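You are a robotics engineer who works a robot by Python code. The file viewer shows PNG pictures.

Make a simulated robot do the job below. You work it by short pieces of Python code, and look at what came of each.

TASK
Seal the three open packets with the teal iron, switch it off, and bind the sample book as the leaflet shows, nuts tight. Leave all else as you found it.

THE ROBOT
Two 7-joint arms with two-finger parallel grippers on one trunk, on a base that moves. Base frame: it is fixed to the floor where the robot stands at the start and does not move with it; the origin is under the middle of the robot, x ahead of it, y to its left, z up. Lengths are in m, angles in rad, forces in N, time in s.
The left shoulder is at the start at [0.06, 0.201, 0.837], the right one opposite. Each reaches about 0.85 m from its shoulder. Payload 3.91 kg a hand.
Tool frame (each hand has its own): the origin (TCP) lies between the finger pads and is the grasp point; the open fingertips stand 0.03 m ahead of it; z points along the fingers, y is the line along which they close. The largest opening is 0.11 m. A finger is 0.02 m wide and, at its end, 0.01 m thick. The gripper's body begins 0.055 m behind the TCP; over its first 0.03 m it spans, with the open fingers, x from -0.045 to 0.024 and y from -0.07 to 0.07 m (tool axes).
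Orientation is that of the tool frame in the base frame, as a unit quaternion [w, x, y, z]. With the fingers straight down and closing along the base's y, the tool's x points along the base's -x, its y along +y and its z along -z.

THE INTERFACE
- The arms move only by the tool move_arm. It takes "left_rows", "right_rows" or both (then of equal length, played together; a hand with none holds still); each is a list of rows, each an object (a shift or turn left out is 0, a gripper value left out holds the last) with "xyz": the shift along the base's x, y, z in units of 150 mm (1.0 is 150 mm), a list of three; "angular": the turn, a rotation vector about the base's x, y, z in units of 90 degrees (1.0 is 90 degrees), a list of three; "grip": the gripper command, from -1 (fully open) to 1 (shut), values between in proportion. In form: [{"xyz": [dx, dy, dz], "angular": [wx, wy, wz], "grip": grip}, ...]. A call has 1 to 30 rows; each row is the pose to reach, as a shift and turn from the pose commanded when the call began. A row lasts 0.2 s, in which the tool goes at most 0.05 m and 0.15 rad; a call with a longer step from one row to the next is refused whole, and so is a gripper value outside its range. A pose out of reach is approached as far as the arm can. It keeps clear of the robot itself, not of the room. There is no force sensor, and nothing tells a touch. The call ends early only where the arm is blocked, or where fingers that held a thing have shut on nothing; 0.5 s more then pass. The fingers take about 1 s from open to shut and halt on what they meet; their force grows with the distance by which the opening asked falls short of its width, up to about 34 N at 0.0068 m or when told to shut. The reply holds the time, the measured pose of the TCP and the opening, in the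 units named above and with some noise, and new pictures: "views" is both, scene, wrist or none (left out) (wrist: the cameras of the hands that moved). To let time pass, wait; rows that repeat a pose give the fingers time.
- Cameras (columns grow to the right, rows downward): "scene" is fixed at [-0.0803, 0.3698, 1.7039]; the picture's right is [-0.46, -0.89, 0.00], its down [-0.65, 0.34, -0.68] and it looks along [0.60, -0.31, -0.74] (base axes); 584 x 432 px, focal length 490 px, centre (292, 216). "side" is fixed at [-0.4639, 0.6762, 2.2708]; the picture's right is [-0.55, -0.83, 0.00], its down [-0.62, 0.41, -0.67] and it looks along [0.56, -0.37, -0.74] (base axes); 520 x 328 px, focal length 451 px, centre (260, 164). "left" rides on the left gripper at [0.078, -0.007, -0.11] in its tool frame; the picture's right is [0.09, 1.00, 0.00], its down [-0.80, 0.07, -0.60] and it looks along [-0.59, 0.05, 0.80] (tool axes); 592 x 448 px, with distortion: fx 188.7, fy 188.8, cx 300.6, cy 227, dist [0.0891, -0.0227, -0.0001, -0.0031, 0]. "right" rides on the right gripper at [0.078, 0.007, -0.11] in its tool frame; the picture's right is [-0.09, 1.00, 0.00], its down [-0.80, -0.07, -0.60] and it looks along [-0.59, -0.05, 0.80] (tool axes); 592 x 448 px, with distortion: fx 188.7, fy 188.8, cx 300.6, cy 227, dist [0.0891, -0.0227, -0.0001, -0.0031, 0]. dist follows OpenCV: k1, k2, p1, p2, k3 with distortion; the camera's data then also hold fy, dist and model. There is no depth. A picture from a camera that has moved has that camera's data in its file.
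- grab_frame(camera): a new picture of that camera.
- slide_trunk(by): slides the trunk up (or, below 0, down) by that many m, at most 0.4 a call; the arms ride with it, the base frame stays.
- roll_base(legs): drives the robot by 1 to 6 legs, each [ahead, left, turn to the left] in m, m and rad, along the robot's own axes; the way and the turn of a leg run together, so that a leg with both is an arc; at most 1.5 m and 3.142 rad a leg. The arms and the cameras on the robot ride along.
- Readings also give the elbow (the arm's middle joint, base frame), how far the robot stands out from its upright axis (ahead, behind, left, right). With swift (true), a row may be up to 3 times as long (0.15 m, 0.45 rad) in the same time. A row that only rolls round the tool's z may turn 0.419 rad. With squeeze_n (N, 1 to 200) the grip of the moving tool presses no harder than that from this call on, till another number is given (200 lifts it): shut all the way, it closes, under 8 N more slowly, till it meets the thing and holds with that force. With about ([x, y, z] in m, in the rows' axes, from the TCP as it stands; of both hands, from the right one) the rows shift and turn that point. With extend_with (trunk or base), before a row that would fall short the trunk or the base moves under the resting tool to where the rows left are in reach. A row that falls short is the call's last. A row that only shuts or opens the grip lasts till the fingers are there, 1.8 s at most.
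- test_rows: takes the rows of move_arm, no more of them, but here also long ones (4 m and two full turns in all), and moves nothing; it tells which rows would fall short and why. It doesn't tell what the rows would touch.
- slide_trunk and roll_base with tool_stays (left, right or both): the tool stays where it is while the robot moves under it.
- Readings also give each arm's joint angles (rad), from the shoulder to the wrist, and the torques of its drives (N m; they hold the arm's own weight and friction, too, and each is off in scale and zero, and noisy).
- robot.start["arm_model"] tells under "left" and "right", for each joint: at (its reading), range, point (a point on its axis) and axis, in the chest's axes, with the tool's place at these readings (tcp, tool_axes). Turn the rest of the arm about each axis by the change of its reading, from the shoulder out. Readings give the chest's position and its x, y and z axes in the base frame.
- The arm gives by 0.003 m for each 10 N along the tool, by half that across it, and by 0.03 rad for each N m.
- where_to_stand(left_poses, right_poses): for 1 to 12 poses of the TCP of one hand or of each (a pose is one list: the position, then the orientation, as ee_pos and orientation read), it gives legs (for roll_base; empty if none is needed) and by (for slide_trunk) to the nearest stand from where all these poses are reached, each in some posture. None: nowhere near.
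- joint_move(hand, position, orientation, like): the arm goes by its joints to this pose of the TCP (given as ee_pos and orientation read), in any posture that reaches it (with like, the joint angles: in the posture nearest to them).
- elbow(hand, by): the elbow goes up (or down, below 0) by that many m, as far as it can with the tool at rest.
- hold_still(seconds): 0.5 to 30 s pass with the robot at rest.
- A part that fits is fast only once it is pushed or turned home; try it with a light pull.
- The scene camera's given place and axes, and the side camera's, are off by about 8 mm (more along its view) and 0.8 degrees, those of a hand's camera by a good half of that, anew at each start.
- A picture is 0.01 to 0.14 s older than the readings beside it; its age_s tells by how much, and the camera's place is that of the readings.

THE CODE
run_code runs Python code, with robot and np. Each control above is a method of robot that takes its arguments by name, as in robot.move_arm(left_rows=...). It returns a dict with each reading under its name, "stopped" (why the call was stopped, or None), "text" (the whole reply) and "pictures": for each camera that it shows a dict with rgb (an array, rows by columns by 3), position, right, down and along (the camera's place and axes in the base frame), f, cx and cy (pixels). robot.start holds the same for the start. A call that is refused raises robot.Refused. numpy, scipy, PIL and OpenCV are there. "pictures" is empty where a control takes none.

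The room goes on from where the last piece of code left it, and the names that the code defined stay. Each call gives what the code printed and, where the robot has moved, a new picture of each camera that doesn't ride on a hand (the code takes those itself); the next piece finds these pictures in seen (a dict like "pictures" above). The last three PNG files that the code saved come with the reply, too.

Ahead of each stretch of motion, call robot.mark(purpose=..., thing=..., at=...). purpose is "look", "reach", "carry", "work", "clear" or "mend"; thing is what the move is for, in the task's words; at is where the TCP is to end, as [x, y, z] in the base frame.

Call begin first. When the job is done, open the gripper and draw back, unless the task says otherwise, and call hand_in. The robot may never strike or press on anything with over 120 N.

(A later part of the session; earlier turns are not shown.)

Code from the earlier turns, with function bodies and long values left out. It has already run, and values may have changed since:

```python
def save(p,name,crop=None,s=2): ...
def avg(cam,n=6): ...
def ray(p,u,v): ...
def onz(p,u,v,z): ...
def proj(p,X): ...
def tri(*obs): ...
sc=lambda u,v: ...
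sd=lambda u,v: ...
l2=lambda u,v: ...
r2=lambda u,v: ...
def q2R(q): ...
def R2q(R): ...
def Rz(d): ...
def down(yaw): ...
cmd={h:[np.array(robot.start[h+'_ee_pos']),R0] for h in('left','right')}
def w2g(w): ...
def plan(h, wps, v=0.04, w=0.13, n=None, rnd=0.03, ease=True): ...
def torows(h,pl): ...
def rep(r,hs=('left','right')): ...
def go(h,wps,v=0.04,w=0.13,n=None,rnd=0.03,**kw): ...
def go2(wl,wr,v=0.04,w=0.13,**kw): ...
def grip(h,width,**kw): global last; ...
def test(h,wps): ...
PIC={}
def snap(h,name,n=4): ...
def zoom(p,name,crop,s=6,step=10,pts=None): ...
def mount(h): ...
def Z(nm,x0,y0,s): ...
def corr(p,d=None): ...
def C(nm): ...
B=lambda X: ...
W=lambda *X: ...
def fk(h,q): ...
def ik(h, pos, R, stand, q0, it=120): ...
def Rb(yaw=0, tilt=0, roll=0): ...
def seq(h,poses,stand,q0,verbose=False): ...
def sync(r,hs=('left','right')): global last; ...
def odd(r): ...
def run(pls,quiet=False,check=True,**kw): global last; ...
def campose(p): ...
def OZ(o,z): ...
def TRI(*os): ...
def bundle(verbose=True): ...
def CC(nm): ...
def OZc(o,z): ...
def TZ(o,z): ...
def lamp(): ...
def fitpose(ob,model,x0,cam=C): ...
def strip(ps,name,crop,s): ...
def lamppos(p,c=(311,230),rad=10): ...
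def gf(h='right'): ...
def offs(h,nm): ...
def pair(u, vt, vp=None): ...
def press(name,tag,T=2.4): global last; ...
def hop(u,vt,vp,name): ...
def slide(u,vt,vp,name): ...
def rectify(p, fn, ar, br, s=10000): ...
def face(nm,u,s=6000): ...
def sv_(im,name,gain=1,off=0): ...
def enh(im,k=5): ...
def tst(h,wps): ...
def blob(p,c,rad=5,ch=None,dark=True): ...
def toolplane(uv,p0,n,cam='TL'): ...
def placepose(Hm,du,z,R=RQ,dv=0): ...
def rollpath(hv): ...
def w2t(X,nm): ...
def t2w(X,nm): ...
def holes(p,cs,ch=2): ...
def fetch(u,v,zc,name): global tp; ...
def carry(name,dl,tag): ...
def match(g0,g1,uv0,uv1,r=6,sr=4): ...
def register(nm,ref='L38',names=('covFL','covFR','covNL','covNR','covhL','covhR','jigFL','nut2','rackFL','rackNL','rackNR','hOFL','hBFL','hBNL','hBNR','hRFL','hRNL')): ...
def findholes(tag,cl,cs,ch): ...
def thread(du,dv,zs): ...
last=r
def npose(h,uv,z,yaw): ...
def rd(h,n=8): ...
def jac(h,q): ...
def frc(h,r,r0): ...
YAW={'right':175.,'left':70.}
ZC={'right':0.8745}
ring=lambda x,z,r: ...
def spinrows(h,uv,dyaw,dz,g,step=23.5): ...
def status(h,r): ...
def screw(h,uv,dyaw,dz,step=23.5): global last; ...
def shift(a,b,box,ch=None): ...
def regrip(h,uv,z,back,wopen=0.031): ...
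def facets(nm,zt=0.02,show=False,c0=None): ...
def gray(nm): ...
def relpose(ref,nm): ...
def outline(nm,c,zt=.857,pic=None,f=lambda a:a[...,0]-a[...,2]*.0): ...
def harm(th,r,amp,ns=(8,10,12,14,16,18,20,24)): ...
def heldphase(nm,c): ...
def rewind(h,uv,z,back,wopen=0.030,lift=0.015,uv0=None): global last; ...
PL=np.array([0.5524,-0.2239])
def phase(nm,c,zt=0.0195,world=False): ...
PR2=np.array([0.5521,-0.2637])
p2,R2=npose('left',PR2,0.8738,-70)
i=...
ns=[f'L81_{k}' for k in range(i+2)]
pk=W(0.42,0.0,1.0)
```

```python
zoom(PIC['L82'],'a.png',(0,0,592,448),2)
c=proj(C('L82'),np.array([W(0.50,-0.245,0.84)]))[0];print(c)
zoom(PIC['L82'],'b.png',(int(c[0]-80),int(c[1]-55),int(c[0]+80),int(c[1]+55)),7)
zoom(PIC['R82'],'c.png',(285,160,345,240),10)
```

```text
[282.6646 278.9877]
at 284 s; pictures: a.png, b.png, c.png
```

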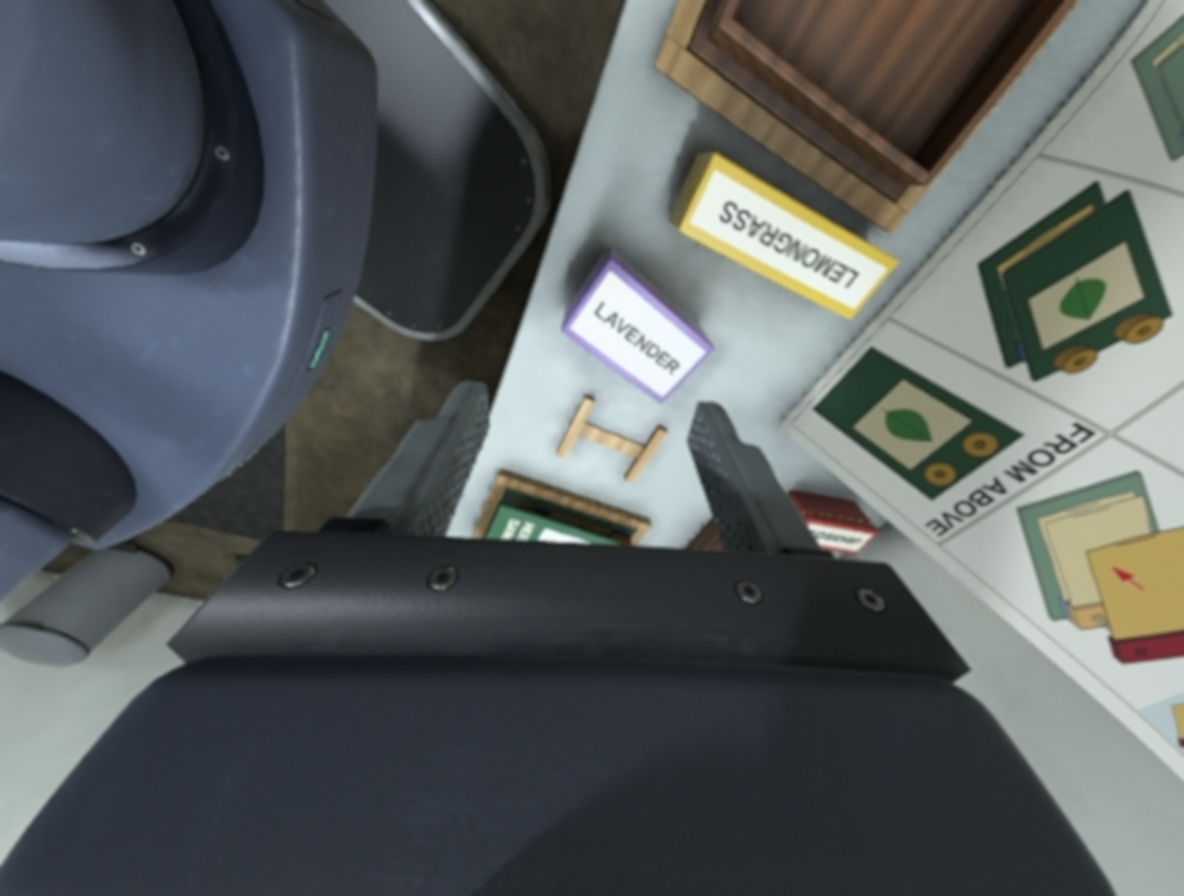

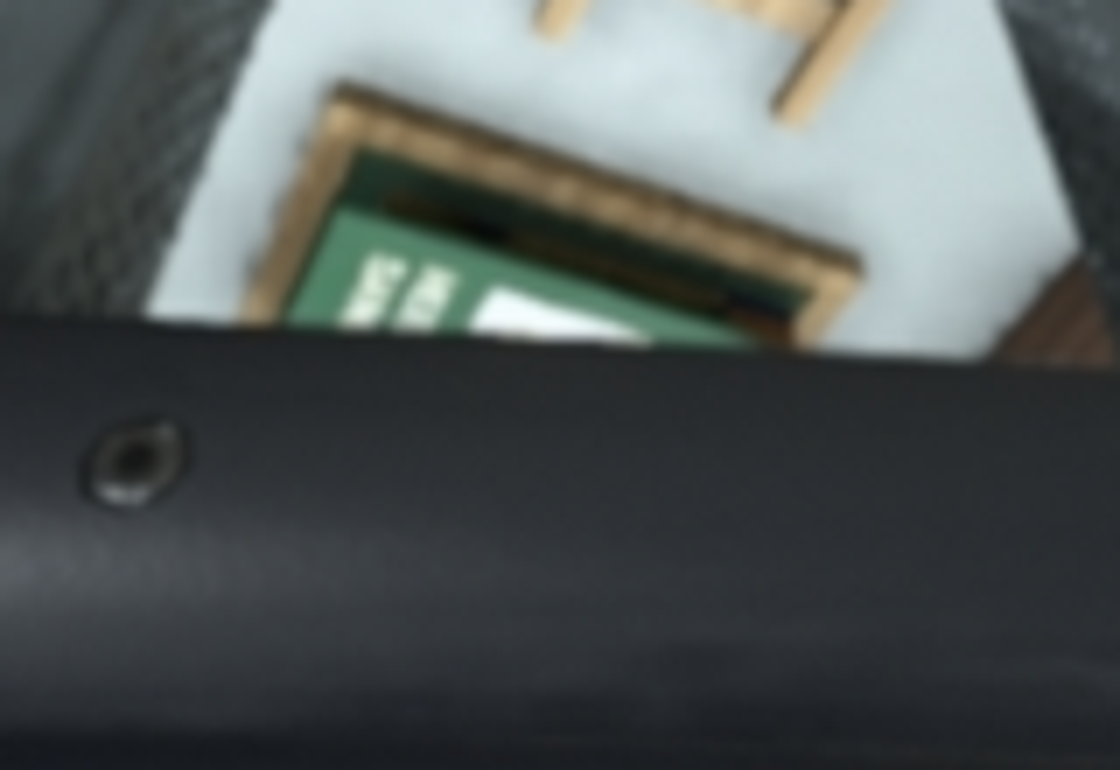

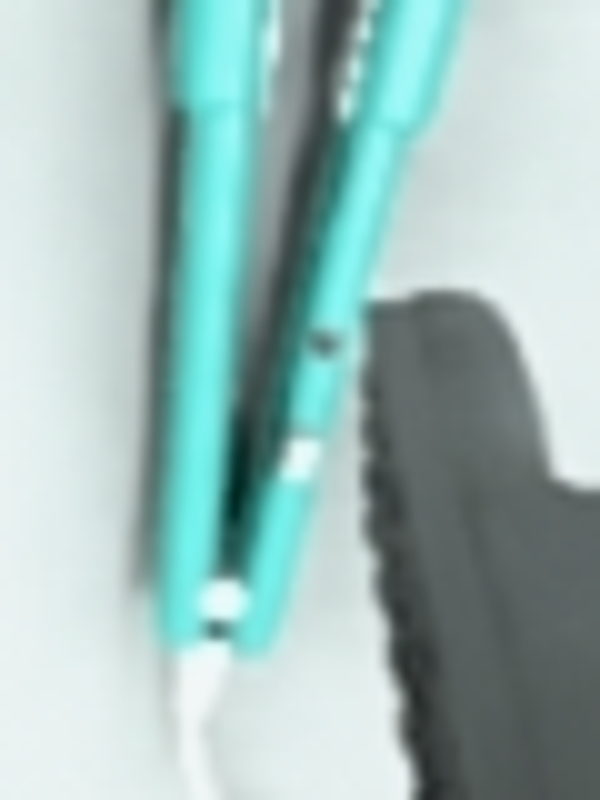

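```python
pk=W(0.41,0.20,1.0)
robot.mark(purpose='clear',thing='sample book',at=[float(x) for x in pk])
go2([(pk,Rb(-60),0.11)],[(cmd['right'][0],cmd['right'][1],0.11)])
snap('scene','S83')
zoom(PIC['S83'],'a.png',(280,175,380,275),9)
```

```text
left t 287.0 pos [0.3221, 0.3212, 0.9989] err mm [-2.1  0.3 -1.1] rot err [-0.004  0.001  0.001] w 0.1098 
   q [0.379, -0.262, -0.257, 2.096, -0.382, 1.117, -1.216] tq [0.01, -2.06, 1.01, -6.57, -0.19, -0.05, 0.09]
right t 287.0 pos [0.5991, -0.4311, 1.0007] err mm [-0.6 -0.6  0.7] rot err [-0.001  0.003 -0.003] w 0.1101 
   q [-0.386, 0.564, -0.824, 1.408, 0.075, 1.21, 0.632] tq [-4.49, -8.19, -0.92, -7.53, -0.02, -0.02, 0.02]
at 287 s; pictures: scene, side, a.png
```

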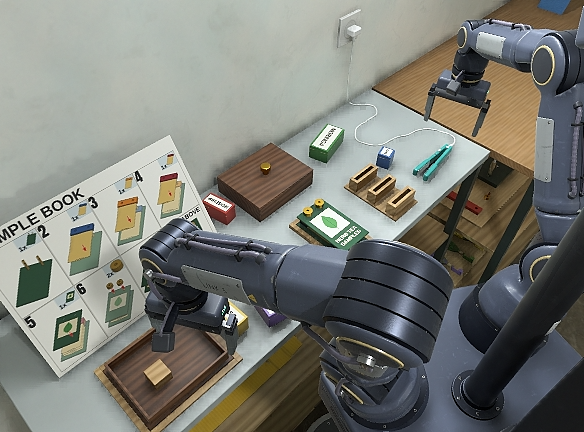

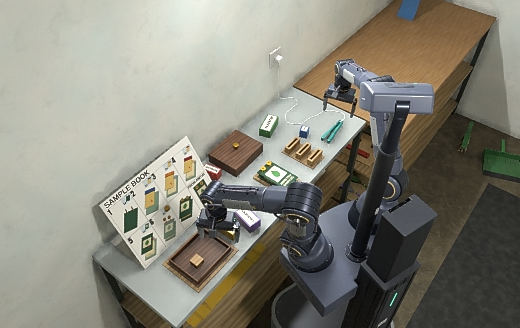

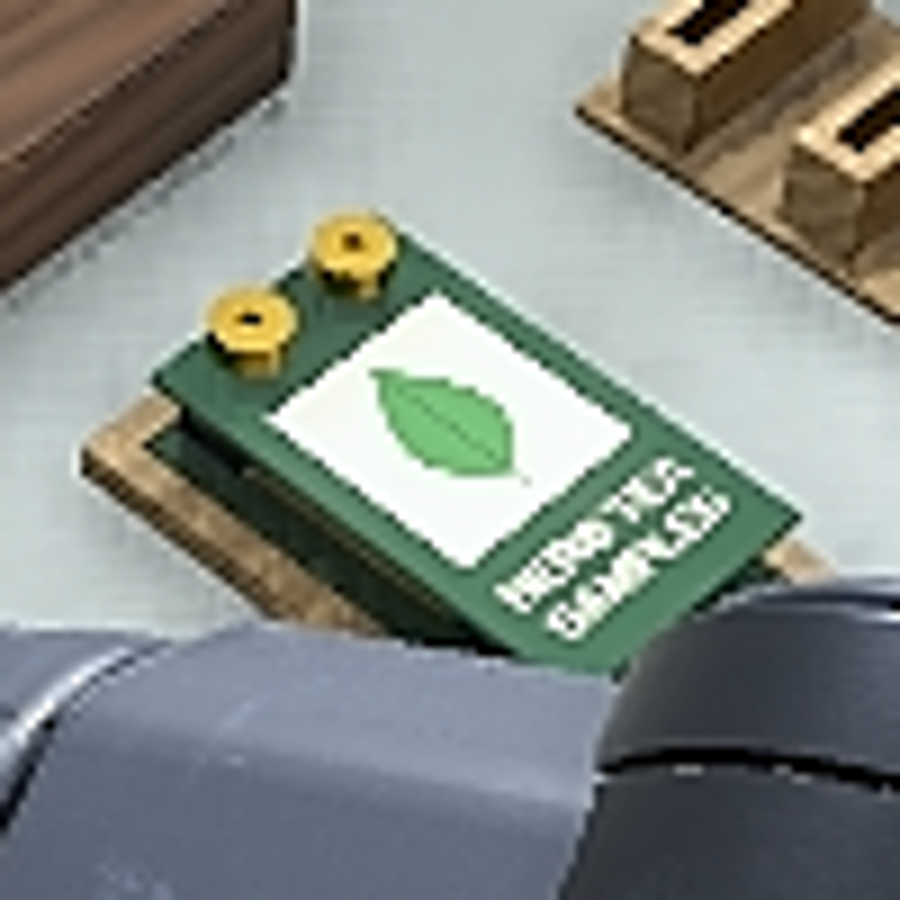

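Request:
hand_in()

```text
Handed in.
```

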